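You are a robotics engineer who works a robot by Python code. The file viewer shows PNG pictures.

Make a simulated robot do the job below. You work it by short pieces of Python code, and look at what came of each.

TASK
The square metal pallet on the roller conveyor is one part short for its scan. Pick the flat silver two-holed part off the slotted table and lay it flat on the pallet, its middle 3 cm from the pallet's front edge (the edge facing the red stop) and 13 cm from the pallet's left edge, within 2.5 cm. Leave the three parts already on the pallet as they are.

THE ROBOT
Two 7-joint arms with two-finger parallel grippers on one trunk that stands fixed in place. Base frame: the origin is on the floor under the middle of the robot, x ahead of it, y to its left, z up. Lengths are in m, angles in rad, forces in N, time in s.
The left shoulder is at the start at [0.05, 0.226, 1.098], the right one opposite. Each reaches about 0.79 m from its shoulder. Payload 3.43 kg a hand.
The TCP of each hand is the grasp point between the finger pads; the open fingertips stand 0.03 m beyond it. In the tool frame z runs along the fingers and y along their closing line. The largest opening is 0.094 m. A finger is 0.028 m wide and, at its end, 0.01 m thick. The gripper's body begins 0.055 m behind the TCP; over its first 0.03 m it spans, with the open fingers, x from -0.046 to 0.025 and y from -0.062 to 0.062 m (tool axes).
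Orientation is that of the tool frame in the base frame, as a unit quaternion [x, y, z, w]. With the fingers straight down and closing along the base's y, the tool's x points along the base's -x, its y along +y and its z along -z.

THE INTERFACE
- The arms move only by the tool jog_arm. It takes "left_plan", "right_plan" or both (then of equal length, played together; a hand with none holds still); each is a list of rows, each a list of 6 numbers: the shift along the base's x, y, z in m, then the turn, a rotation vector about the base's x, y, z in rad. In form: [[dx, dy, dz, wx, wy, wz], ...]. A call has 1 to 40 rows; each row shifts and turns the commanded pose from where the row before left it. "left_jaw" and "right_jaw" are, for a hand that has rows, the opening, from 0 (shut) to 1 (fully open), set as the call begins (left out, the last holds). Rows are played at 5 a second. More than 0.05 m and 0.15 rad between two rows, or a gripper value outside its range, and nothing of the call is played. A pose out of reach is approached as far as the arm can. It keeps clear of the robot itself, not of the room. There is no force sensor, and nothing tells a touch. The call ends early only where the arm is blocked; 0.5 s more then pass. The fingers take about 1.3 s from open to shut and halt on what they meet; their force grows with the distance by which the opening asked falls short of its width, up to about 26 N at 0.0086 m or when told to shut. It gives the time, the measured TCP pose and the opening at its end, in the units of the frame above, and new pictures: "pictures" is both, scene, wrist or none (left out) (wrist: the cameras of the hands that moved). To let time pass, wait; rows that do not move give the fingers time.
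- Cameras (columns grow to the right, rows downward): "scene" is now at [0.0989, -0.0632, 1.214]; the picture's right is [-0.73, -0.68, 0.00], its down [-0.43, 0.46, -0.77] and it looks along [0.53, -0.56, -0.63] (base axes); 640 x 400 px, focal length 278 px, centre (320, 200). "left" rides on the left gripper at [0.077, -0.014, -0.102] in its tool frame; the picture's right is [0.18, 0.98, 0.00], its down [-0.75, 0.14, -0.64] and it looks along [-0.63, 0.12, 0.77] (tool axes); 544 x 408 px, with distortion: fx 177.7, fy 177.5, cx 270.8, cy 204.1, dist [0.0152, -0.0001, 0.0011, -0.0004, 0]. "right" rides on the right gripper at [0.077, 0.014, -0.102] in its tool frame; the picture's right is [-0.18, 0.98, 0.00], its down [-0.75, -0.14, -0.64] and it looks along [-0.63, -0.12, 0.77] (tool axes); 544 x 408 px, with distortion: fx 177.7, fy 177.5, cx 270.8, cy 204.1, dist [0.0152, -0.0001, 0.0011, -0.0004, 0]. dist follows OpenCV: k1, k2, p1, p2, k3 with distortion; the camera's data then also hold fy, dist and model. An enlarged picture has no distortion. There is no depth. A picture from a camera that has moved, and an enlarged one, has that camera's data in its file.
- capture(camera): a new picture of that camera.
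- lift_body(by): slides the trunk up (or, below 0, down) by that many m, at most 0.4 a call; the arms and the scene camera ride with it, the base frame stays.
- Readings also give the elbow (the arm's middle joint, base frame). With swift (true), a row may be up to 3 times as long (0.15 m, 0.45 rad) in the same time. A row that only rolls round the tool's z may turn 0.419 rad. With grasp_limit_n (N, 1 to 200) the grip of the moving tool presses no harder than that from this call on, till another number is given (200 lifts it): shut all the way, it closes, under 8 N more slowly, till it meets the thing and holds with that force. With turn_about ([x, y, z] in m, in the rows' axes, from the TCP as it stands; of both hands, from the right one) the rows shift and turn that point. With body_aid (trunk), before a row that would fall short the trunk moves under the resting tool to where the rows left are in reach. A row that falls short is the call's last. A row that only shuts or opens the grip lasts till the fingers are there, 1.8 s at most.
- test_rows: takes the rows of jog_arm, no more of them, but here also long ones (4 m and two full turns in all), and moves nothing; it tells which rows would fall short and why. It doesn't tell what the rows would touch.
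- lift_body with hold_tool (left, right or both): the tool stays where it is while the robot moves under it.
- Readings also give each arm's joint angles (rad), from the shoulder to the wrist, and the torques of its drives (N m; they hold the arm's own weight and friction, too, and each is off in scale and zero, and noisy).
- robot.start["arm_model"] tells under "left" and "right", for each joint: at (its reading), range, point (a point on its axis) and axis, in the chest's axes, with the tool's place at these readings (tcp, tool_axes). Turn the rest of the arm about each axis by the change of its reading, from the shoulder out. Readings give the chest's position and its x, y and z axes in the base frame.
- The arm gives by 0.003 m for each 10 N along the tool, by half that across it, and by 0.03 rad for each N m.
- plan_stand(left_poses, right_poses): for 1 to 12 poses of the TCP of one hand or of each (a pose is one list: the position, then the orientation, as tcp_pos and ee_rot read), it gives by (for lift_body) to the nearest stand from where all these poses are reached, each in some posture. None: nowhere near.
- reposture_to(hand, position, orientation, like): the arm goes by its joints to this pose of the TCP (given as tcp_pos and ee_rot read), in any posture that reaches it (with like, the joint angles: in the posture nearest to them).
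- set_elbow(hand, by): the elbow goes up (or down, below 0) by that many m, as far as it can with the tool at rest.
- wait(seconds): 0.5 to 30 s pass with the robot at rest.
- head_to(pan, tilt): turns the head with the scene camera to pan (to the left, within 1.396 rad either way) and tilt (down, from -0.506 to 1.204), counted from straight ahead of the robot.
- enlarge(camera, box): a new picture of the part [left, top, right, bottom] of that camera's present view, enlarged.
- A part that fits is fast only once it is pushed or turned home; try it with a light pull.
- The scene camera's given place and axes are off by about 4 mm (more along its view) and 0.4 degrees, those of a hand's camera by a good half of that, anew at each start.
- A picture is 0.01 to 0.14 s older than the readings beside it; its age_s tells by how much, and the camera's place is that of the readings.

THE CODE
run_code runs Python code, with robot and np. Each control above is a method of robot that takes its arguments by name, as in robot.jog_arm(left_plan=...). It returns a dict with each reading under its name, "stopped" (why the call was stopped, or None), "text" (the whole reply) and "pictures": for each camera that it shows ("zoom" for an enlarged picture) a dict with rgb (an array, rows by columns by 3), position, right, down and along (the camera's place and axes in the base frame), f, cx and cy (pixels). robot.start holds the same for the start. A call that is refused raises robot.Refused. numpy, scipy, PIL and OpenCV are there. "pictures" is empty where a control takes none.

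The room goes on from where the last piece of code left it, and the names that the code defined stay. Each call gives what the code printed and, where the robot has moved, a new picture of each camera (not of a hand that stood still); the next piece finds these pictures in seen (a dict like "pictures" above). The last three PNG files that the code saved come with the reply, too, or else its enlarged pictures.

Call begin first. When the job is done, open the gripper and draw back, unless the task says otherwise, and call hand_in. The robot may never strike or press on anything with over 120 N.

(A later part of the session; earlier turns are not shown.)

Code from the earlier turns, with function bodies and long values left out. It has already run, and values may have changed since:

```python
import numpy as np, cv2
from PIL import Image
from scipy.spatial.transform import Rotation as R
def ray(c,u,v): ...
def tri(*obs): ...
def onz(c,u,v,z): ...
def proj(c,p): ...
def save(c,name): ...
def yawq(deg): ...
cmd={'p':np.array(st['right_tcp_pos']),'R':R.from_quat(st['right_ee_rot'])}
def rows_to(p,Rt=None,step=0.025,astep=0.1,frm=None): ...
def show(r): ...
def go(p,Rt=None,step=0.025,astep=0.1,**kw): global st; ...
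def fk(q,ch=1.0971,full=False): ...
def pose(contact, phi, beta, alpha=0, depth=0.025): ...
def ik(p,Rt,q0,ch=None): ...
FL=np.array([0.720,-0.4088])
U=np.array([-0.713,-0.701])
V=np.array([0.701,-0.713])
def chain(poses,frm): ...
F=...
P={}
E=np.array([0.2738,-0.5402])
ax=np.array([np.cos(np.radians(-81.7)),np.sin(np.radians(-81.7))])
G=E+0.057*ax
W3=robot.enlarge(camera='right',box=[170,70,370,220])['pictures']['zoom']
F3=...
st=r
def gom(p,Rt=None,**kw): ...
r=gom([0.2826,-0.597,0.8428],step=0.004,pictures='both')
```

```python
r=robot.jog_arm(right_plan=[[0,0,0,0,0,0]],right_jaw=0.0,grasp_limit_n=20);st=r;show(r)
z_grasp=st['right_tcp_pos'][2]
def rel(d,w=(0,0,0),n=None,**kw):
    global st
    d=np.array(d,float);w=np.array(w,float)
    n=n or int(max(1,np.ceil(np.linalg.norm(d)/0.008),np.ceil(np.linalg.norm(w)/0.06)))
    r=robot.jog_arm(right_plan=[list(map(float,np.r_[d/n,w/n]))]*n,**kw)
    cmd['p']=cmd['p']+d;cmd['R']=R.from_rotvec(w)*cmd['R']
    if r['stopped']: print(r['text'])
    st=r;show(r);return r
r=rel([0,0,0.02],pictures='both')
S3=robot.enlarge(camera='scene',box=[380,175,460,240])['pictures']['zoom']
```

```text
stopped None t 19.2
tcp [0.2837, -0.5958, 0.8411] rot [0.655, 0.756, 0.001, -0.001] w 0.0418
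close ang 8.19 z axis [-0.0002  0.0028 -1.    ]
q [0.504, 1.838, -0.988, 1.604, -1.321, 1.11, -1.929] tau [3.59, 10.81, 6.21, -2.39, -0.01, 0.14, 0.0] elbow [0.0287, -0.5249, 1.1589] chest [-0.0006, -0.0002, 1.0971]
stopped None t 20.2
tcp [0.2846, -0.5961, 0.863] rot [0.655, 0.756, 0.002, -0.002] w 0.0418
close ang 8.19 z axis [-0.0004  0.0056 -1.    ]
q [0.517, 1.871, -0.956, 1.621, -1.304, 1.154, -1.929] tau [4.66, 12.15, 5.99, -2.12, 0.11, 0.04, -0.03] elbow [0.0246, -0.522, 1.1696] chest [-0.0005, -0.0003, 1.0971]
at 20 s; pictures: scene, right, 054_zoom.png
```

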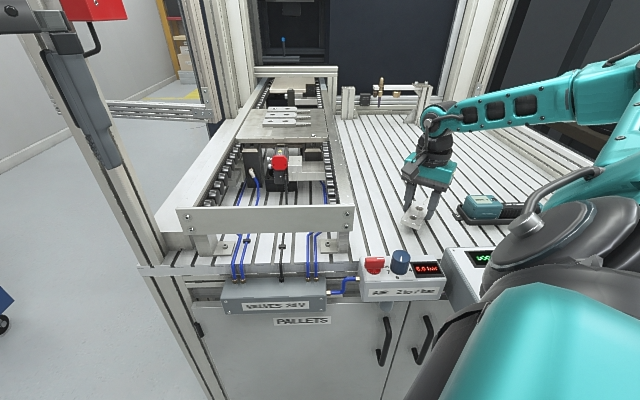

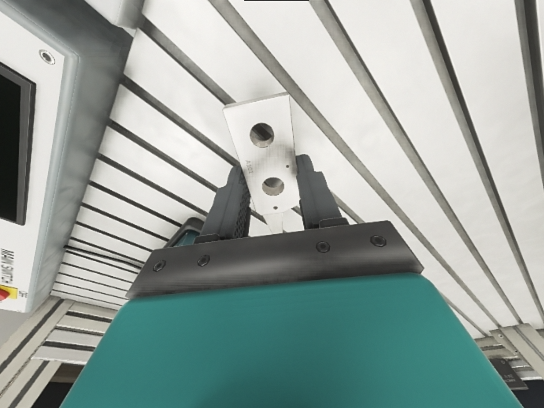

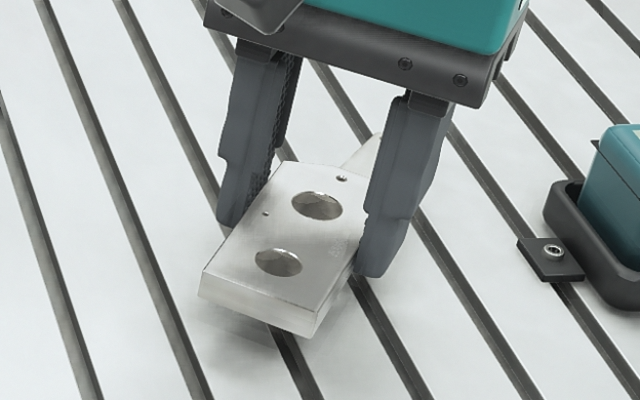

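```python
cur=(np.array(st['right_tcp_pos']),R.from_quat(st['right_ee_rot']))
for xy,phi in (((0.39,-0.67),-75),((0.385,-0.66),-60),((0.39,-0.67),-90)):
    pk=pose([*xy,0.816],phi,45); pl=pose([*(FL+0.125*U+0.02*V),0.955],-45.5-18,45)
    ps=[(np.array([*xy,0.88]),yawq(phi)),(np.array([*xy,0.842]),yawq(phi)),(np.array([*xy,0.90]),yawq(phi)),(pk[0]+[0,0,0.06],pk[1]),pk,(pk[0]+[0,0,0.2],pk[1]),(pl[0]+[0,0,0.05],pl[1]),pl]
    print(xy,phi,robot.test_rows(right_plan=chain(ps,cur))['text'])
    for ch in (1.02,1.06,1.1):
        x,e=ik(*pk,np.array([-0.5,1.7,0.3,0.8,-0.9,1.2,-1.3]),ch=ch);print('  ',ch,round(e,4),x[:7].round(2),fk(x[:7],ch,True)[2][3])
```

```text
(0.39, -0.67) -75 every row is in reach
   1.02 0.0 [-0.65  1.28  0.85  1.15 -1.21  1.16 -1.01] [ 0.0169 -0.521   0.9541]
   1.06 0.0 [-0.57  1.26  0.69  1.11 -1.17  1.09 -1.08] [ 0.0191 -0.5186  0.9829]
   1.1 0.0 [-0.62  1.32  0.49  1.05 -0.93  0.95 -1.23] [ 0.0258 -0.5222  1.0356]
(0.385, -0.66) -60 every row is in reach
   1.02 0.0 [-0.51  1.41  0.59  0.93 -0.97  1.32 -1.35] [ 0.0457 -0.5272  0.9786]
   1.06 0.0 [-0.45  1.43  0.33  0.89 -0.79  1.23 -1.47] [ 0.0517 -0.5274  1.0198]
   1.1 0.0 [-0.13  1.33  0.09  0.81 -0.91  1.24 -1.52] [ 0.0607 -0.5212  1.0277]
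(0.39, -0.67) -90 every row is in reach
   1.02 0.0 [-0.72  1.17  0.96  1.39 -1.49  1.02 -0.6 ] [-0.0087 -0.5121  0.9354]
   1.06 0.0 [-0.77  1.18  0.85  1.35 -1.4   0.88 -0.67] [-0.0109 -0.5126  0.9786]
   1.1 0.0 [-0.81  1.22  0.71  1.3  -1.25  0.74 -0.77] [-0.0063 -0.5153  1.025 ]
at 20 s; pictures: scene
```

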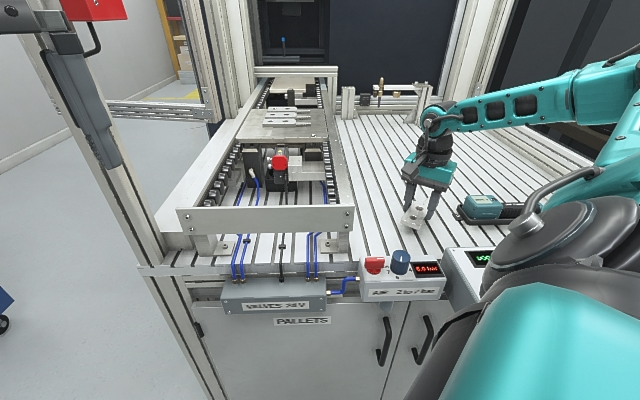

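```python
cmd['p']=np.array([0.2816,-0.5966,0.8633]);cmd['R']=yawq(8.3)
r=go([0.2816,-0.5966,0.88],step=0.01)
r=go([0.39,-0.67,0.88],yawq(-75),step=0.012,astep=0.08)
r=go([0.39,-0.67,0.852],step=0.007,pictures='both')
S3=robot.enlarge(camera='scene',box=[350,130,450,200])['pictures']['zoom']
```

```text
stopped None t 21.1
tcp [0.2825, -0.5959, 0.8818] rot [0.655, 0.756, 0.001, -0.001] w 0.0418
close ang 8.19 z axis [-0.0002  0.0028 -1.    ]
q [0.527, 1.899, -0.932, 1.632, -1.288, 1.19, -1.932] tau [4.11, 11.74, 5.64, -2.23, 0.11, -0.09, -0.03] elbow [0.0183, -0.5176, 1.1735] chest [-0.0005, -0.0003, 1.0971]
stopped None t 25.3
tcp [0.3899, -0.6703, 0.882] rot [0.992, 0.13, 0.001, -0.001] w 0.0003
close ang -75.07 z axis [ 0.0017  0.0022 -1.    ]
q [0.892, 1.239, -0.559, 0.85, -1.962, 1.693, -0.782] tau [7.48, 9.24, 4.72, 1.84, 0.11, -0.13, 0.01] elbow [0.1453, -0.5101, 1.0413] chest [-0.0007, -0.0002, 1.0971]
stopped None t 26.5
tcp [0.391, -0.6698, 0.8531] rot [0.991, 0.131, 0.002, 0.0] w 0.0003
close ang -74.94 z axis [ 0.004   0.0005 -1.    ]
q [0.831, 1.223, -0.564, 0.831, -1.939, 1.625, -0.787] tau [7.3, 8.84, 4.4, 1.12, 0.08, -0.11, -0.08] elbow [0.1435, -0.5122, 1.0334] chest [-0.0006, -0.0003, 1.0971]
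at 27 s; pictures: scene, right, 063_zoom.png
```

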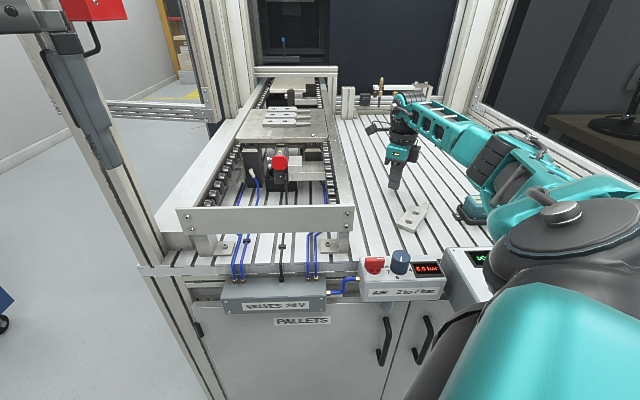

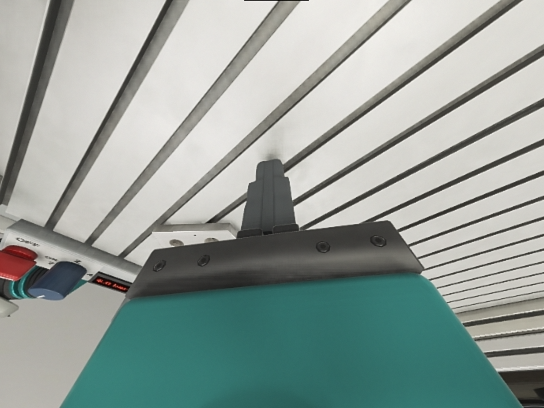

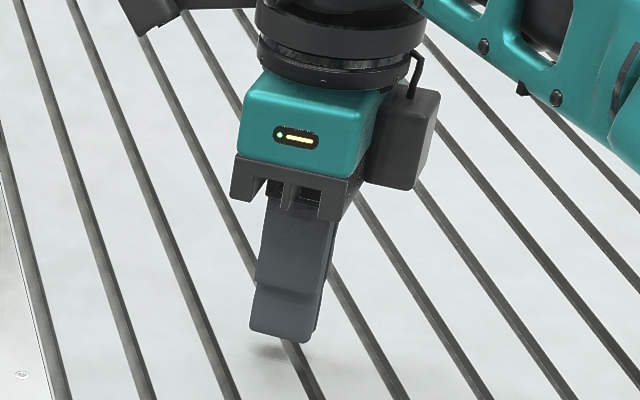

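```python
WF=robot.enlarge(camera='right',box=[225,140,315,240])['pictures']['zoom']
SF=robot.enlarge(camera='scene',box=[380,165,420,195])['pictures']['zoom']
S4=robot.enlarge(camera='scene',box=[375,190,455,240])['pictures']['zoom']
```

```text
at 27 s; pictures: 065_zoom.png, 066_zoom.png, 067_zoom.png
```

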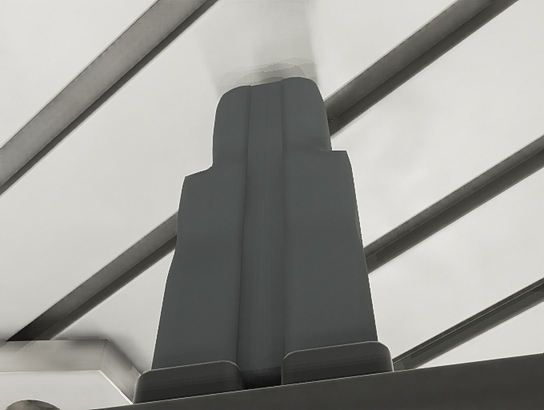

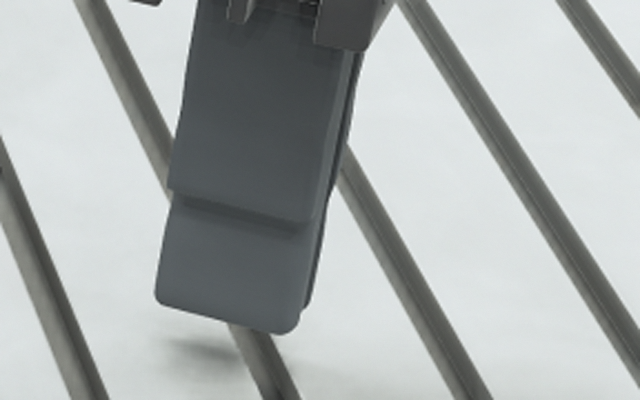

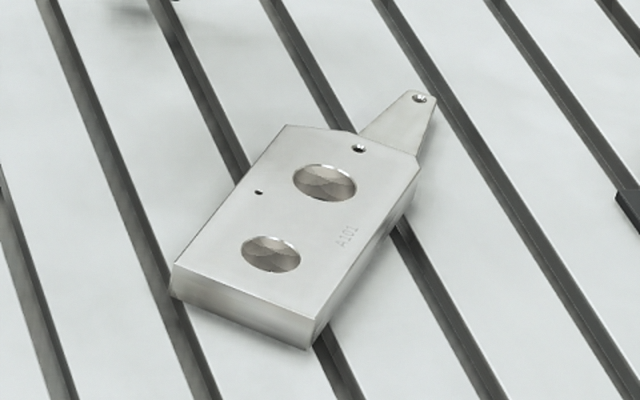

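```python
Rt=R.from_quat(st['right_ee_rot']);pt=np.array(st['right_tcp_pos'])
def totool(c,u,v,Rt,pt):
    o,d=ray(c,u,v);return Rt.inv().apply(o-pt),Rt.inv().apply(d)
for uv in [(268,83),(290,77),(240,86),(345,151),(186,177)]:
    o,d=totool(WF,*uv,Rt,pt)
    print(uv,[ (o+d*(x-o[0])/d[0]) for x in (0.010,0.012,0.014)])
for uv in [(158,298),(222,321),(292,333),(297,318),(168,190),(310,222)]:
    o,d=totool(SF,*uv,Rt,pt)
    print('scene',uv,[ (o+d*(y-o[1])/d[1]) for y in (-0.01,)])
for k,uv in {'h1':(324,182),'h2':(271,253),'cA':(173,264),'cB':(315,319),'cC':(287,126)}.items(): print(k,onz(S4,*uv,0.826))
```

```text
(268, 83) [array([0.01  , 0.0014, 0.0367]), array([0.012 , 0.0018, 0.0325]), array([0.014 , 0.0022, 0.0283])]
(290, 77) [array([0.01  , 0.006 , 0.0377]), array([0.012 , 0.0063, 0.0335]), array([0.014 , 0.0066, 0.0293])]
(240, 86) [array([ 0.01  , -0.0045,  0.0375]), array([ 0.012 , -0.0039,  0.0333]), array([ 0.014 , -0.0033,  0.0291])]
(345, 151) [array([0.01  , 0.0151, 0.0059]), array([0.012 , 0.0151, 0.0026]), array([ 0.014 ,  0.0151, -0.0006])]
(186, 177) [array([ 0.01  , -0.013 ,  0.0056]), array([ 0.012 , -0.0121,  0.0024]), array([ 0.014 , -0.0113, -0.0009])]
scene (158, 298) [array([ 0.0153, -0.01  ,  0.0258])]
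scene (222, 321) [array([ 0.0019, -0.01  ,  0.0273])]
scene (292, 333) [array([-0.012, -0.01 ,  0.026])]
scene (297, 318) [array([-0.0124, -0.01  ,  0.0223])]
scene (168, 190) [array([ 0.0169, -0.01  ,  0.0011])]
scene (310, 222) [array([-0.0114, -0.01  ,  0.0005])]
h1 [ 0.2954 -0.6037  0.826 ]
h2 [ 0.2904 -0.5626  0.826 ]
cA [ 0.3082 -0.5393  0.826 ]
cB [ 0.2676 -0.5447  0.826 ]
cC [ 0.3172 -0.6223  0.826 ]
at 27 s; pictures: none, as the robot has not moved
```

```python
r=go([0.39,-0.67,0.90],step=0.015,right_jaw=0.72)
r=go([0.293,-0.601,0.90],yawq(7),step=0.015,astep=0.1,pictures='both')
W4=robot.enlarge(camera='right',box=[190,70,350,220])['pictures']['zoom']
WFa=robot.enlarge(camera='right',box=[295,140,365,220])['pictures']['zoom']
S5=robot.enlarge(camera='scene',box=[390,170,450,215])['pictures']['zoom']
```

```text
stopped None t 27.8
tcp [0.3906, -0.6706, 0.8991] rot [0.991, 0.131, 0.0, 0.002] w 0.0672
close ang -74.94 z axis [ 0.0005 -0.004  -1.    ]
q [0.944, 1.248, -0.571, 0.864, -1.979, 1.738, -0.78] tau [7.66, 8.77, 4.42, 1.92, 0.14, -0.03, -0.04] elbow [0.1437, -0.509, 1.0487] chest [-0.0005, -0.0002, 1.0971]
stopped None t 31.2
tcp [0.2927, -0.6008, 0.9009] rot [0.66, 0.751, 0.001, 0.0] w 0.0672
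close ang 7.38 z axis [ 0.0013  0.0015 -1.    ]
q [0.552, 1.876, -0.869, 1.59, -1.302, 1.281, -1.923] tau [3.62, 10.7, 6.39, -2.48, 0.04, 0.06, -0.03] elbow [0.0231, -0.5198, 1.1686] chest [-0.0006, -0.0002, 1.0971]
at 31 s; pictures: scene, right, 070_zoom.png, 071_zoom.png, 072_zoom.png
```

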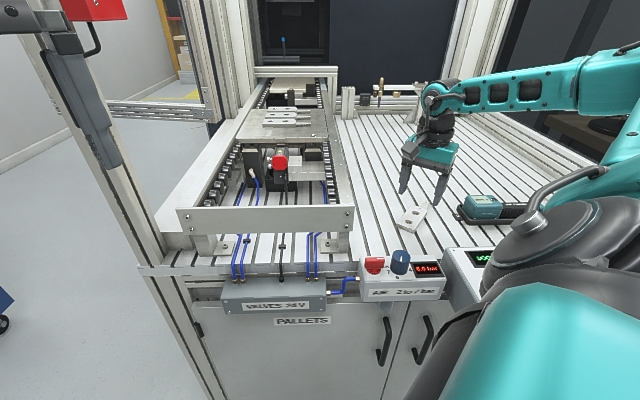

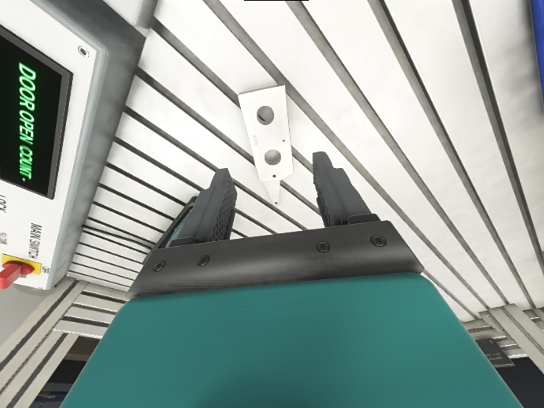

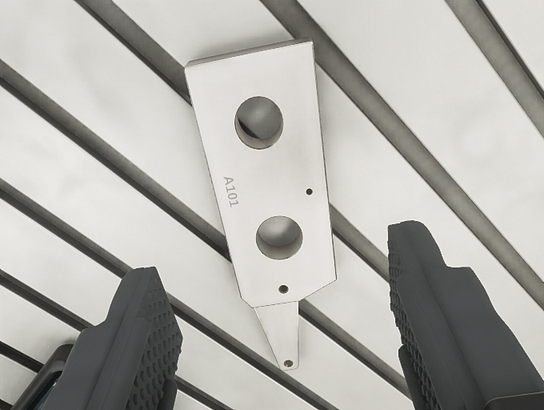

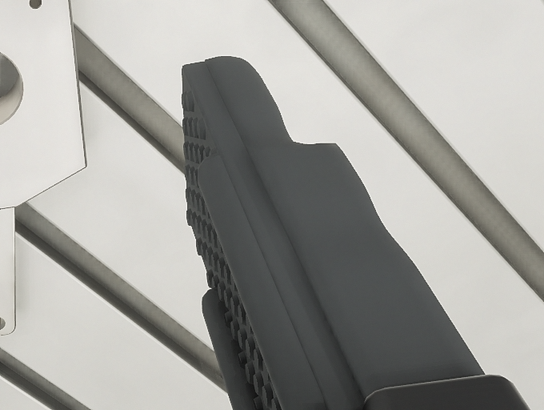

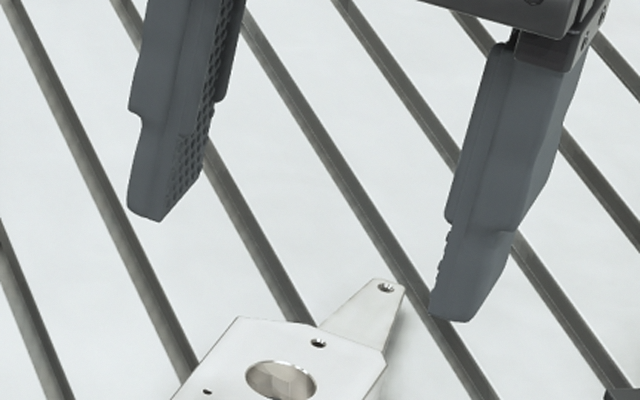

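```python
h=robot.head_to(pan=0.1,tilt=0.3);H=h['pictures']['scene']
print(h['left_tcp_pos'],h['left_ee_rot'],h['left_gripper_width'])
lp=np.array(h['left_tcp_pos'])
a=proj(H,lp+[0,0.05,-0.005]);b=proj(H,lp+[0,-0.05,-0.005]);print(a,b)
HA=robot.enlarge(camera='scene',box=[int(a[0]-56),int(a[1]-35),int(a[0]+56),int(a[1]+35)])['pictures']['zoom']
HB=robot.enlarge(camera='scene',box=[int(b[0]-56),int(b[1]-35),int(b[0]+56),int(b[1]+35)])['pictures']['zoom']
```

```text
[0.3448, -0.0397, 1.1579] [0.0, 1.0, 0.0, 0.0] 0.0939
[344.8054 237.2897] [472.0434 242.6791]
at 33 s; pictures: scene, 075_zoom.png, 076_zoom.png
```

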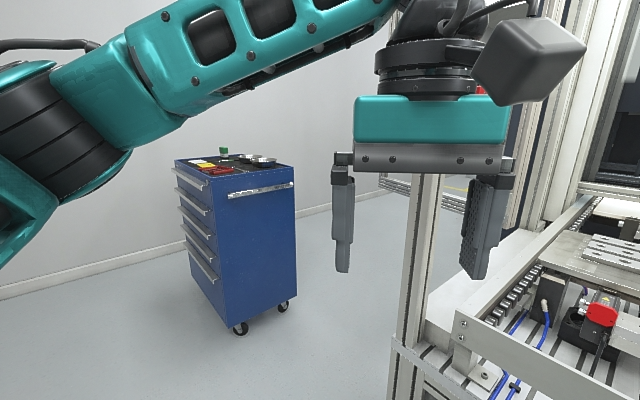

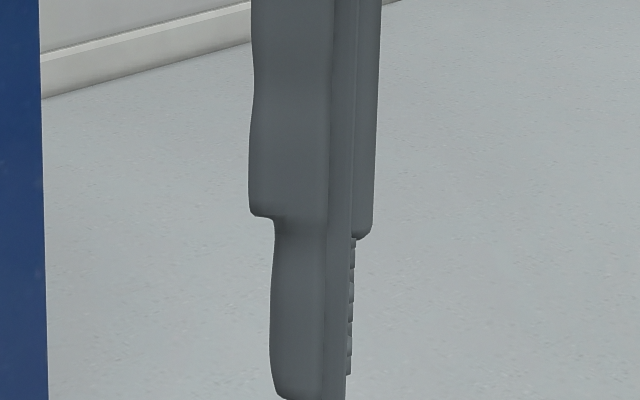

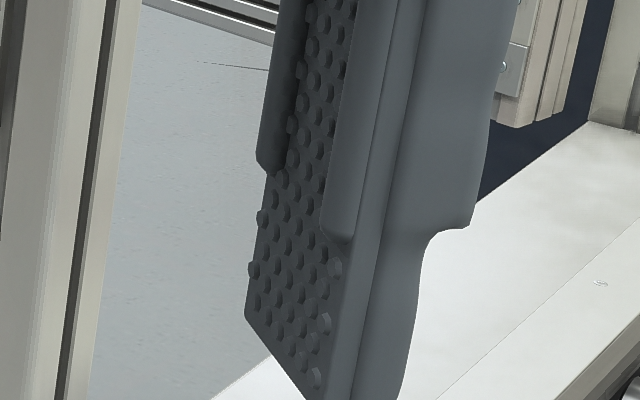

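```python
robot.head_to(pan=-1.15,tilt=0.62)
for k,uv in {'h1':(279,237),'h2':(258.5,122),'cA':(313,41),'cB':(185,67),'cC':(336,280),'cD':(242,298)}.items():
    P[k]=onz(W4,*uv,0.821);print(k,P[k])
d=(P['cC']-P['cA']+P['cD']-P['cB'])[:2];d/=np.linalg.norm(d);ang=np.degrees(np.arctan2(d[1],d[0]));E=(P['cA']+P['cB'])[:2]/2;G=E+0.055*d;print(ang,E,G)
r=go([G[0],G[1],0.85],yawq(ang+90),step=0.01)
for zc in (0.846,0.843,0.841,0.839):
    r=robot.jog_arm(right_plan=[[0,0,float(zc-cmd['p'][2]),0,0,0]]);cmd['p'][2]=zc;st=r
    print(zc,r['right_tcp_pos'],r['right_joint torques'])
S5=robot.capture(camera='scene')['pictures']['scene'];a=proj(S5,[G[0],G[1],0.83]);print(a)
S5=robot.enlarge(camera='scene',box=[int(a[0]-36),int(a[1]-22),int(a[0]+36),int(a[1]+23)])['pictures']['zoom']
```

```text
h1 [ 0.293  -0.6077  0.821 ]
h2 [ 0.2881 -0.5651  0.821 ]
cA [ 0.3069 -0.5428  0.821 ]
cB [ 0.2656 -0.5475  0.821 ]
cC [ 0.3162 -0.6285  0.821 ]
cD [ 0.2754 -0.6351  0.821 ]
-83.7414782459049 [ 0.2863 -0.5451] [ 0.2923 -0.5998]
stopped None t 36.3
tcp [0.2934, -0.6019, 0.8512] rot [0.664, 0.747, 0.001, -0.001] w 0.0672
close ang 6.73 z axis [-0.0002  0.0028 -1.    ]
q [0.51, 1.815, -0.944, 1.567, -1.333, 1.162, -1.908] tau [3.7, 10.76, 6.22, -2.01, -0.03, 0.07, 0.04] elbow [0.0312, -0.5246, 1.1551] chest [-0.0007, -0.0002, 1.0971]
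0.846 [0.2933, -0.6009, 0.8463] [3.91, 11.99, 5.52, -1.69, 0.14, -0.03, -0.05]
0.843 [0.2921, -0.5996, 0.8442] [3.51, 11.13, 5.7, -1.92, 0.03, -0.09, -0.03]
0.841 [0.2919, -0.6005, 0.8413] [3.48, 10.93, 5.81, -2.16, 0.02, -0.07, -0.02]
0.839 [0.2924, -0.6005, 0.84] [3.76, 11.38, 5.39, -1.86, 0.0, -0.09, 0.02]
[326.2863 196.5919]
at 39 s; pictures: scene, right, 085_zoom.png
```

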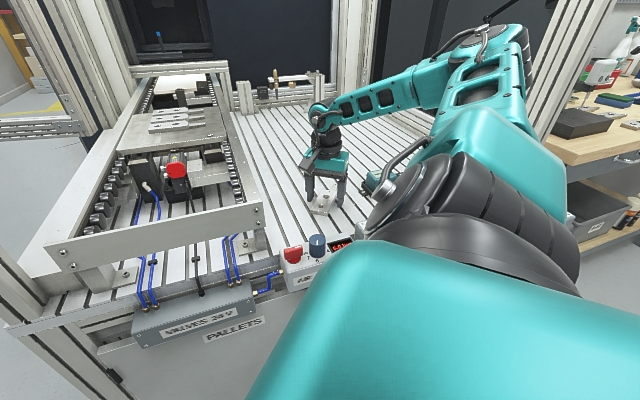

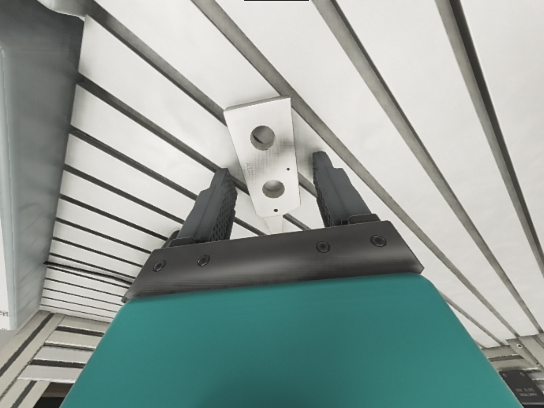

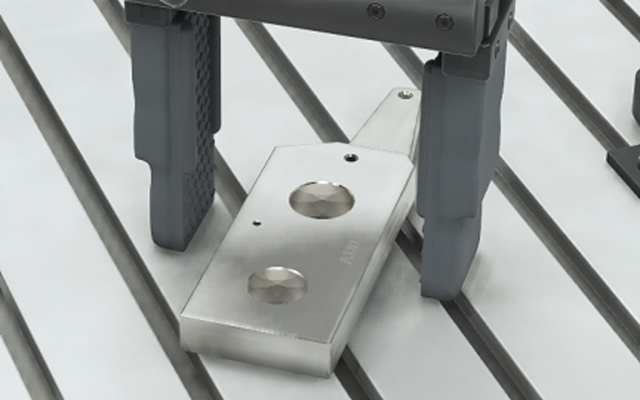

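```python
def jac_force(r,tau0):
    q=np.array(r['right_joint angles']);ch=r['chest position'][2]
    p0=fk(q,ch)[0];J=np.array([(fk(q+1e-4*np.eye(7)[i],ch)[0]-p0)/1e-4 for i in range(7)])
    dt=np.array(r['right_joint torques'])-tau0
    return -(J[:,2]@dt)/(J[:,2]@J[:,2])
tau0=np.array([3.66,11.2,5.7,-1.95,0.04,-0.05,0])
for i in range(7):
    r=robot.jog_arm(right_plan=[[0,0,-0.001,0,0,0]]);cmd['p'][2]-=0.001;st=r
    f=jac_force(r,tau0)
    print(round(cmd['p'][2],4),r['right_tcp_pos'],r['right_joint torques'],round(f,1))
    if f>4: break
S5=robot.enlarge(camera='scene',box=[int(a[0]-36),int(a[1]-22),int(a[0]+36),int(a[1]+23)])['pictures']['zoom']
```

```text
0.838 [0.2924, -0.6004, 0.8399] [2.57, 9.75, 4.82, -1.98, -0.07, -0.18, 0.02] 4.0
0.837 [0.2924, -0.6004, 0.8399] [3.08, 10.83, 4.69, -1.65, 0.0, -0.15, 0.01] 2.3
0.836 [0.2934, -0.6001, 0.8394] [2.93, 8.86, 4.18, -1.34, 0.2, -0.56, 0.05] 5.7
at 40 s; pictures: scene, 090_zoom.png
```

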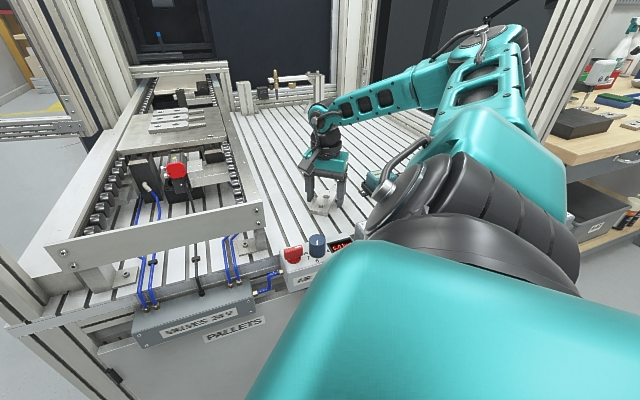

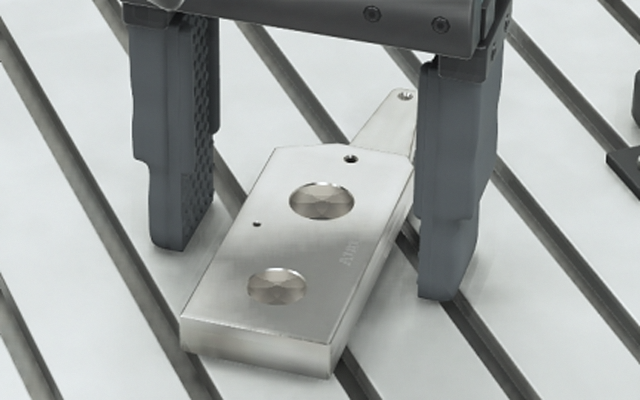

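```python
r=rel([0,0,0.0035],n=1)
r=robot.jog_arm(right_plan=[[0,0,0,0,0,0]],right_jaw=0.0,grasp_limit_n=200);st=r;show(r)
def wz(): return robot.enlarge(camera='right',box=[200,85,340,235])['pictures']['zoom']
def sz(p=None,hw=36):
    S=robot.capture(camera='scene')['pictures']['scene'];p=np.array(st['right_tcp_pos'])+R.from_quat(st['right_ee_rot']).apply([0,0,0.02]) if p is None else p
    a=proj(S,p);hh=hw*0.625
    return robot.enlarge(camera='scene',box=[int(a[0]-hw),int(a[1]-hh),int(a[0]+hw),int(a[1]+hh)])['pictures']['zoom']
ims=[wz()];sims=[sz()]
r=rel([0,0,0.008],n=2);ims.append(wz());sims.append(sz())
for i in range(2):
    r=robot.wait(seconds=2.0);st=r;print(r['right_gripper_width']);ims.append(wz());sims.append(sz())
def sheet(L,name,cols=2):
    A=[l['rgb'] for l in L]
    while len(A)%cols: A.append(A[0]*0)
    Image.fromarray(np.vstack([np.hstack(A[i:i+cols]) for i in range(0,len(A),cols)])).save(name)
sheet(ims,'a.png');sheet(sims,'b.png')
```

```text
stopped None t 40.8
tcp [0.2934, -0.6013, 0.8391] rot [0.666, 0.746, 0.0, 0.001] w 0.0673
close ang 6.49 z axis [ 0.0015 -0.0013 -1.    ]
q [0.499, 1.798, -0.953, 1.566, -1.349, 1.138, -1.894] tau [3.86, 10.83, 6.04, -2.01, 0.0, -0.04, 0.01] elbow [0.0334, -0.5268, 1.1478] chest [-0.0004, -0.001, 1.0967]
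stopped None t 42.3
tcp [0.2933, -0.6009, 0.8391] rot [0.666, 0.746, 0.0, 0.001] w 0.0412
close ang 6.49 z axis [ 0.0015 -0.0013 -1.    ]
q [0.497, 1.799, -0.953, 1.567, -1.351, 1.138, -1.892] tau [4.27, 11.42, 5.64, -2.22, 0.11, 0.07, -0.03] elbow [0.0334, -0.5268, 1.1478] chest [-0.0005, -0.0005, 1.0978]
stopped None t 43.1
tcp [0.2934, -0.5999, 0.8477] rot [0.666, 0.746, 0.0, 0.001] w 0.0412
close ang 6.49 z axis [ 0.0015 -0.0013 -1.    ]
q [0.503, 1.812, -0.942, 1.573, -1.344, 1.152, -1.892] tau [4.62, 11.93, 6.23, -1.87, 0.08, 0.08, -0.04] elbow [0.0308, -0.5255, 1.1523] chest [-0.0005, -0.0006, 1.0978]
0.0412
0.0412
at 47 s; pictures: scene, right, a.png, b.png
```

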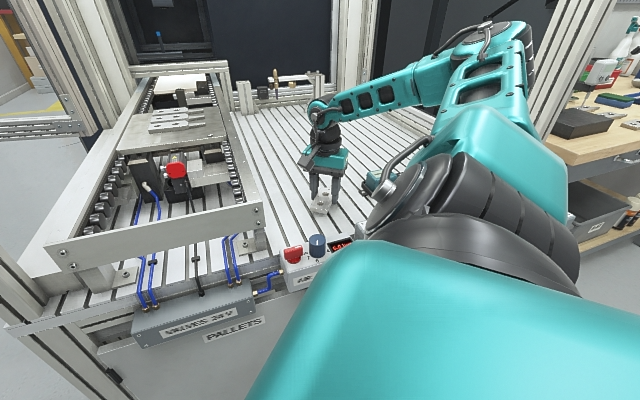

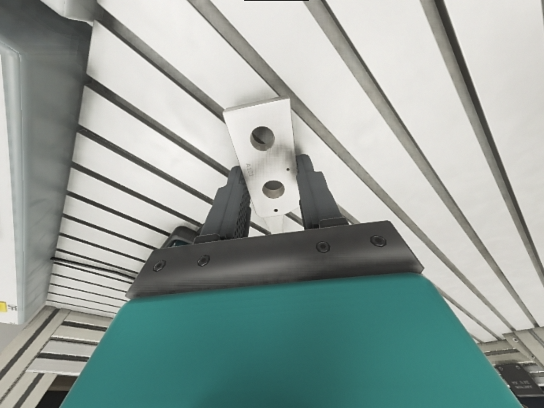

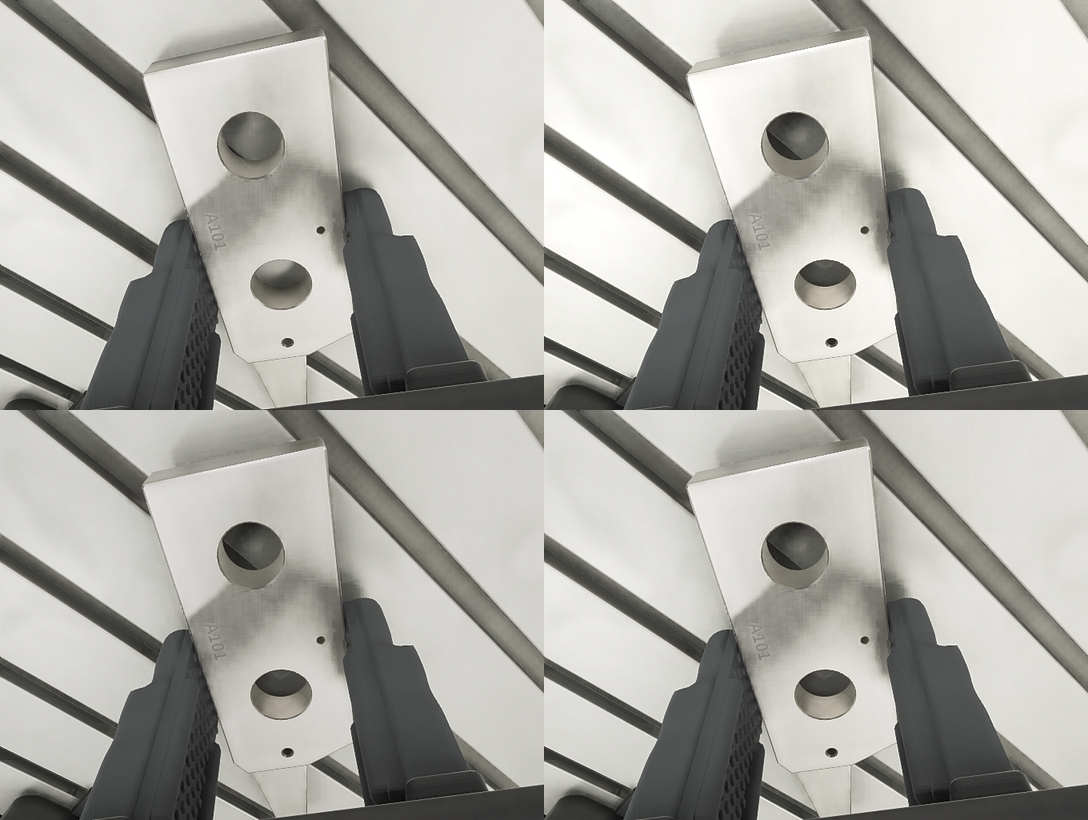

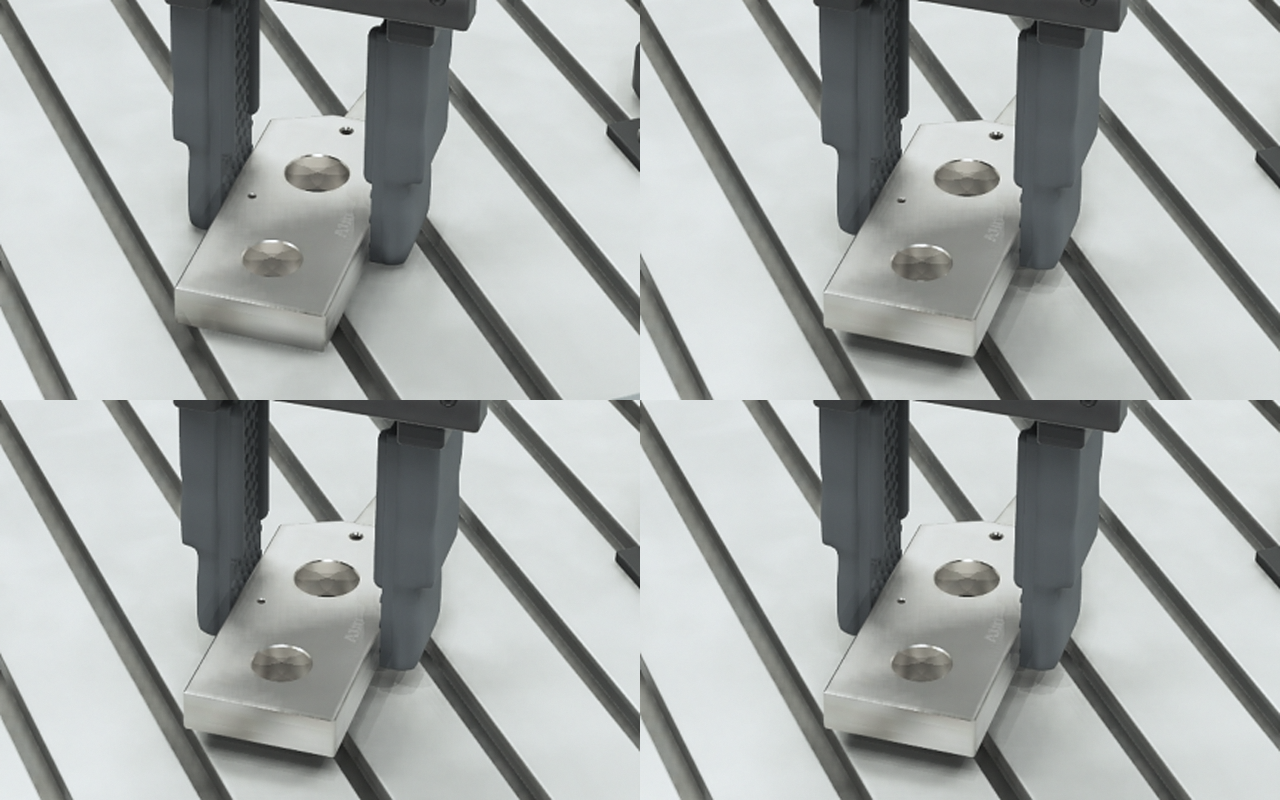

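```python
p0=cmd['p'].copy();a0=ang+90;ims=[]
for k in range(1,5):
    f=k/4
    r=go(p0+f*np.array([0.39-p0[0],-0.67-p0[1],0.002]),yawq(a0+f*(-75-a0)),step=0.006,astep=0.05)
    ims.append(wz())
    if r['right_gripper_width']<0.039 or r['stopped']: break
sheet(ims,'a.png');save(sz(hw=45),'b.png')
```

```text
stopped None t 49.1
tcp [0.3173, -0.6176, 0.8482] rot [0.787, 0.617, -0.002, 0.002] w 0.0412
close ang -13.81 z axis [-0.0007 -0.0056 -1.    ]
q [0.494, 1.698, -0.831, 1.424, -1.41, 1.26, -1.578] tau [4.96, 11.94, 6.45, -1.74, 0.03, 0.01, 0.03] elbow [0.0494, -0.5297, 1.124] chest [-0.0005, -0.0006, 1.0978]
stopped None t 50.9
tcp [0.3411, -0.6341, 0.8487] rot [0.884, 0.468, -0.001, -0.002] w 0.0412
close ang -34.21 z axis [-0.0036  0.0026 -1.    ]
q [0.545, 1.553, -0.723, 1.258, -1.529, 1.401, -1.281] tau [5.81, 12.46, 6.0, -0.69, 0.06, -0.12, -0.01] elbow [0.0725, -0.53, 1.0896] chest [-0.0004, -0.0006, 1.0978]
stopped None t 53.0
tcp [0.3668, -0.6512, 0.851] rot [0.952, 0.306, -0.001, -0.001] w 0.0412
close ang -54.36 z axis [-0.0025  0.0013 -1.    ]
q [0.682, 1.393, -0.663, 1.066, -1.705, 1.531, -1.012] tau [6.75, 10.76, 5.61, 0.13, -0.03, -0.09, -0.07] elbow [0.1037, -0.5219, 1.0566] chest [-0.0005, -0.0006, 1.0978]
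stopped None t 54.9
tcp [0.3934, -0.67, 0.8502] rot [0.991, 0.133, -0.001, -0.001] w 0.0412
close ang -74.71 z axis [-0.0022  0.0017 -1.    ]
q [0.885, 1.232, -0.668, 0.817, -1.89, 1.602, -0.784] tau [7.84, 9.68, 4.62, 1.83, 0.03, -0.12, 0.0] elbow [0.1467, -0.5092, 1.0365] chest [-0.0003, -0.0006, 1.0978]
at 55 s; pictures: scene, right, a.png, b.png
```

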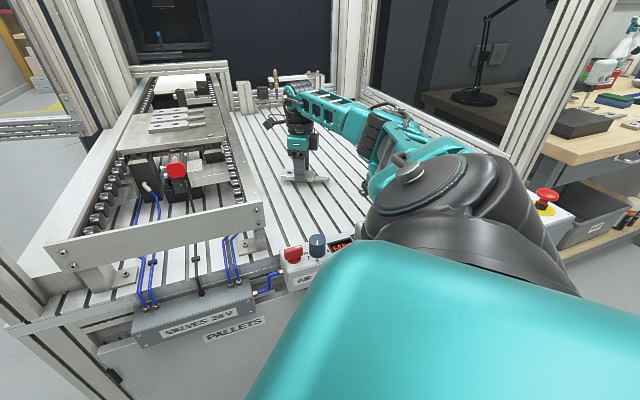

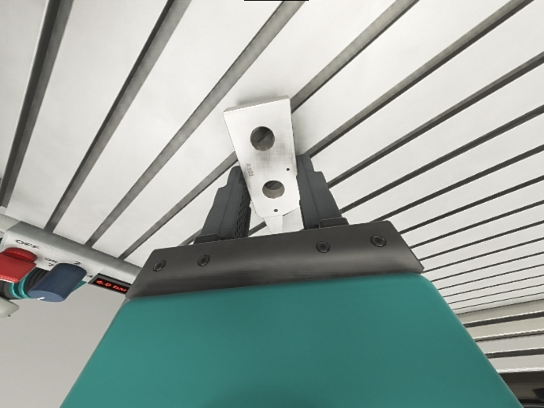

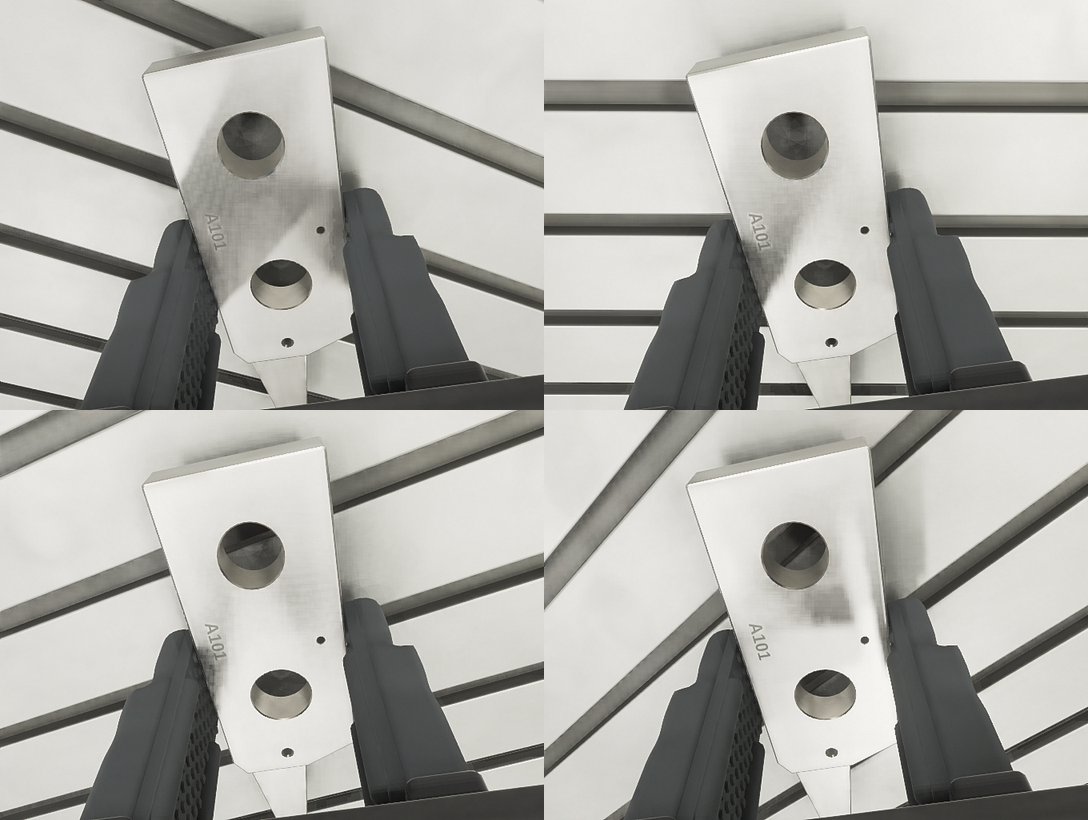

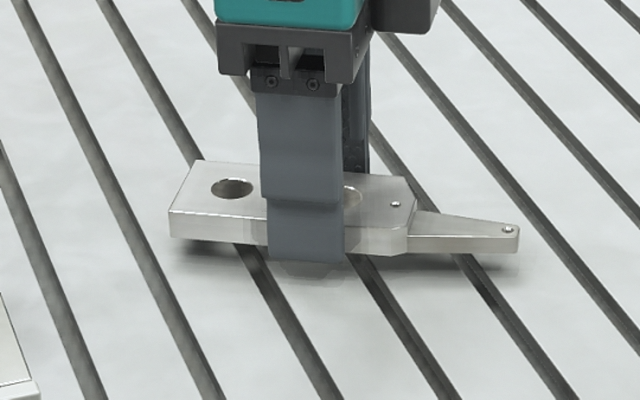

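```python
print(cmd['p'])
r=rel([0,0,-0.007],n=2)
r=rel([0,0,float(0.8398-st['right_tcp_pos'][2])],n=2)
r=robot.jog_arm(right_plan=[[0,0,0,0,0,0]],right_jaw=0.72);st=r;show(r)
r=rel([0,0,0.05],pictures='both')
W5=robot.enlarge(camera='right',box=[190,70,350,220])['pictures']['zoom']
```

```text
[ 0.39   -0.67    0.8495]
stopped None t 55.6
tcp [0.3921, -0.6705, 0.8433] rot [0.991, 0.133, -0.001, -0.001] w 0.0412
close ang -74.71 z axis [-0.0022  0.0017 -1.    ]
q [0.869, 1.23, -0.67, 0.813, -1.883, 1.585, -0.789] tau [7.99, 9.68, 4.71, 1.2, 0.09, -0.07, -0.06] elbow [0.1475, -0.5069, 1.0365] chest [-0.0004, -0.0006, 1.0978]
stopped None t 56.5
tcp [0.3913, -0.6714, 0.8412] rot [0.991, 0.133, -0.001, -0.001] w 0.0412
close ang -74.71 z axis [-0.0022  0.0017 -1.    ]
q [0.864, 1.229, -0.67, 0.808, -1.881, 1.578, -0.791] tau [8.04, 9.26, 4.56, 0.91, -0.01, -0.09, -0.04] elbow [0.149, -0.5072, 1.0334] chest [-0.0005, -0.0006, 1.0978]
stopped None t 57.2
tcp [0.3913, -0.6714, 0.8412] rot [0.991, 0.133, -0.001, -0.001] w 0.0671
close ang -74.71 z axis [-0.0022  0.0017 -1.    ]
q [0.864, 1.227, -0.67, 0.806, -1.883, 1.578, -0.792] tau [7.88, 9.15, 4.33, 1.3, 0.03, 0.0, -0.01] elbow [0.1482, -0.5066, 1.0338] chest [-0.0005, -0.0005, 1.0978]
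stopped None t 59.0
tcp [0.3944, -0.6722, 0.8893] rot [0.991, 0.133, 0.0, -0.001] w 0.0671
close ang -74.71 z axis [-0.0003  0.002  -1.    ]
q [0.981, 1.25, -0.67, 0.834, -1.927, 1.693, -0.785] tau [8.02, 7.89, 4.3, 1.31, 0.01, 0.06, -0.06] elbow [0.1465, -0.5115, 1.0497] chest [-0.0005, -0.0005, 1.0978]
at 59 s; pictures: scene, right, 125_zoom.png
```

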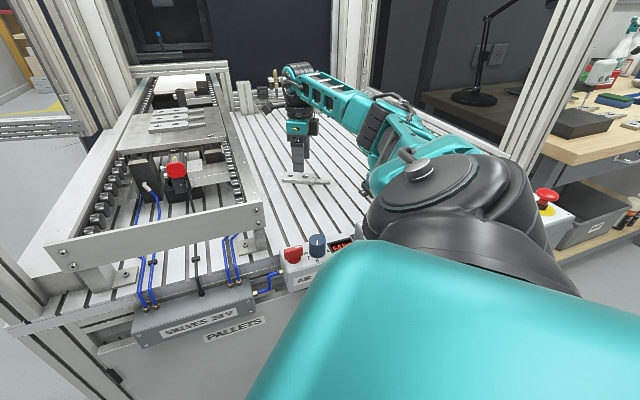

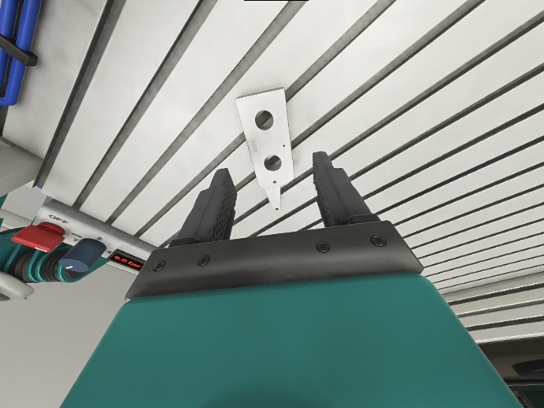

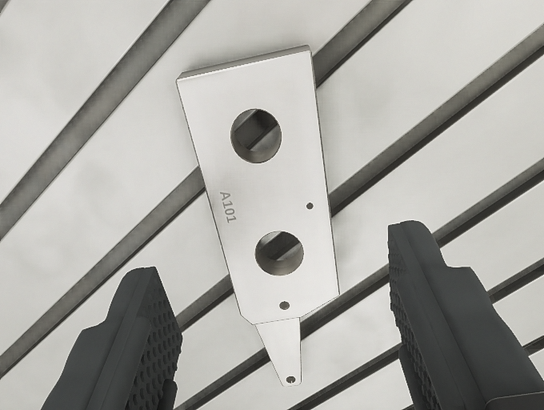

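```python
for k,uv in {'h1':(279.5,253),'h2':(256,135),'cA':(310,50),'cB':(177,80),'cC':(339,294),'cD':(241,314)}.items():
    P[k]=onz(W5,*uv,0.8215);print(k,P[k])
d=(P['cC']-P['cA']+P['cD']-P['cB'])[:2];d/=np.linalg.norm(d);ang=np.degrees(np.arctan2(d[1],d[0]));E=(P['cA']+P['cB'])[:2]/2;print(ang,E,np.linalg.norm(P['cA']-P['cB']))
def pose2(apex,phi,beta,alpha=0):
    _,Rt=pose([0,0,0],phi,beta,alpha)
    return np.array(apex)-Rt.apply([-0.0135,0,0.03]),Rt
def placepose(u,v,gam,beta=45,alpha=0,s=0.062,z=0.949):
    phi=-45.5+gam;t=np.radians(phi-90);dd=np.array([np.cos(t),np.sin(t)])
    return pose2([*(FL+u*U+v*V+(s-0.0675)*dd),z],phi,beta,alpha)
for alpha in (0,3):
  for u,v in ((0.13,0.022),(0.14,0.02)):
    for gam in (-12,-15,-18,-21,-24):
        x,e=ik(*placepose(u,v,gam,45,alpha),np.array([-1.0,2.3,0.5,0.6,-0.2,1.0,-1.0]));print(alpha,u,v,gam,round(e,4),x.round(2))
```

```text
h1 [ 0.3845 -0.6744  0.8215]
h2 [ 0.4259 -0.6629  0.8215]
cA [ 0.4508 -0.6774  0.8215]
cB [ 0.4396 -0.6378  0.8215]
cC [ 0.3684 -0.7002  0.8215]
cD [ 0.3553 -0.6608  0.8215]
-164.60287473110884 [ 0.4452 -0.6576] 0.04113141071709267
0 0.13 0.022 -12 0.0091 [-1.12  2.48 -0.    0.43  0.49  1.21 -1.32  1.03]
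0 0.13 0.022 -15 0.0042 [-1.12  2.48  0.    0.43  0.48  1.19 -1.28  1.03]
0 0.13 0.022 -18 0.0 [-1.12  2.43  0.28  0.44  0.16  1.14 -1.17  1.02]
0 0.13 0.022 -21 0.0 [-1.09  2.34  0.52  0.57 -0.16  1.04 -1.04  1.03]
0 0.13 0.022 -24 0.0 [-1.03  2.33  0.49  0.65 -0.2   0.97 -0.97  1.03]
0 0.14 0.02 -12 0.0064 [-1.12  2.46 -0.    0.43  0.48  1.23 -1.33  1.03]
0 0.14 0.02 -15 0.0014 [-1.12  2.46  0.    0.43  0.47  1.21 -1.29  1.03]
0 0.14 0.02 -18 0.0 [-1.1   2.35  0.5   0.51 -0.1   1.12 -1.12  1.03]
0 0.14 0.02 -21 0.0 [-1.05  2.31  0.52  0.62 -0.19  1.02 -1.04  1.03]
0 0.14 0.02 -24 0.0 [-0.99  2.31  0.48  0.68 -0.22  0.97 -0.97  1.02]
3 0.13 0.022 -12 0.0032 [-1.12  2.48  0.    0.43  0.48  1.19 -1.35  1.03]
3 0.13 0.022 -15 0.0 [-1.12  2.39  0.44  0.46 -0.02  1.13 -1.2   1.02]
3 0.13 0.022 -18 0.0 [-1.08  2.34  0.53  0.59 -0.18  1.03 -1.1   1.03]
3 0.13 0.022 -21 0.0 [-1.02  2.33  0.5   0.65 -0.22  0.98 -1.03  1.02]
3 0.13 0.022 -24 0.0 [-0.97  2.33  0.46  0.71 -0.25  0.92 -0.95  1.01]
3 0.14 0.02 -12 0.0005 [-1.12  2.46  0.    0.43  0.47  1.21 -1.36  1.03]
3 0.14 0.02 -15 0.0 [-1.1   2.33  0.53  0.53 -0.14  1.1  -1.18  1.03]
3 0.14 0.02 -18 0.0 [-1.04  2.31  0.52  0.62 -0.2   1.03 -1.1   1.02]
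3 0.14 0.02 -21 0.0 [-0.98  2.3   0.49  0.69 -0.24  0.97 -1.03  1.02]
3 0.14 0.02 -24 0.0 [-0.93  2.3   0.45  0.75 -0.26  0.91 -0.96  1.01]
at 59 s; pictures: none, as the robot has not moved
```

```python
phi=ang+90
apex=np.array([*(E+0.060*d),0.810])
pk=pose2(apex,phi,45);print(pk[0])
rows=rows_to(pk[0]+[0,0,0.06],pk[1],step=0.01,astep=0.07)
print(robot.test_rows(right_plan=rows+[[0,0,-0.06,0,0,0]])['text'])
r=go(pk[0]+[0,0,0.06],pk[1],step=0.01,astep=0.07,pictures='both')
W6=robot.enlarge(camera='right',box=[190,120,350,270])['pictures']['zoom']
S6=robot.enlarge(camera='scene',box=[260,110,440,225])['pictures']['zoom']
```

```text
[ 0.3761 -0.6766  0.8408]
every row is in reach
stopped None t 62.0
tcp [0.3792, -0.678, 0.9025] rot [0.916, 0.125, 0.378, -0.05] w 0.0671
close ang -74.53 z axis [ 0.68    0.1861 -0.7093]
q [0.538, 1.744, -1.035, 1.107, -0.367, 0.867, -1.375] tau [3.92, 12.44, 5.73, -2.59, 0.47, -0.15, -0.02] elbow [0.04, -0.5285, 1.133] chest [-0.0005, -0.0005, 1.0978]
at 62 s; pictures: scene, right, 129_zoom.png, 130_zoom.png
```

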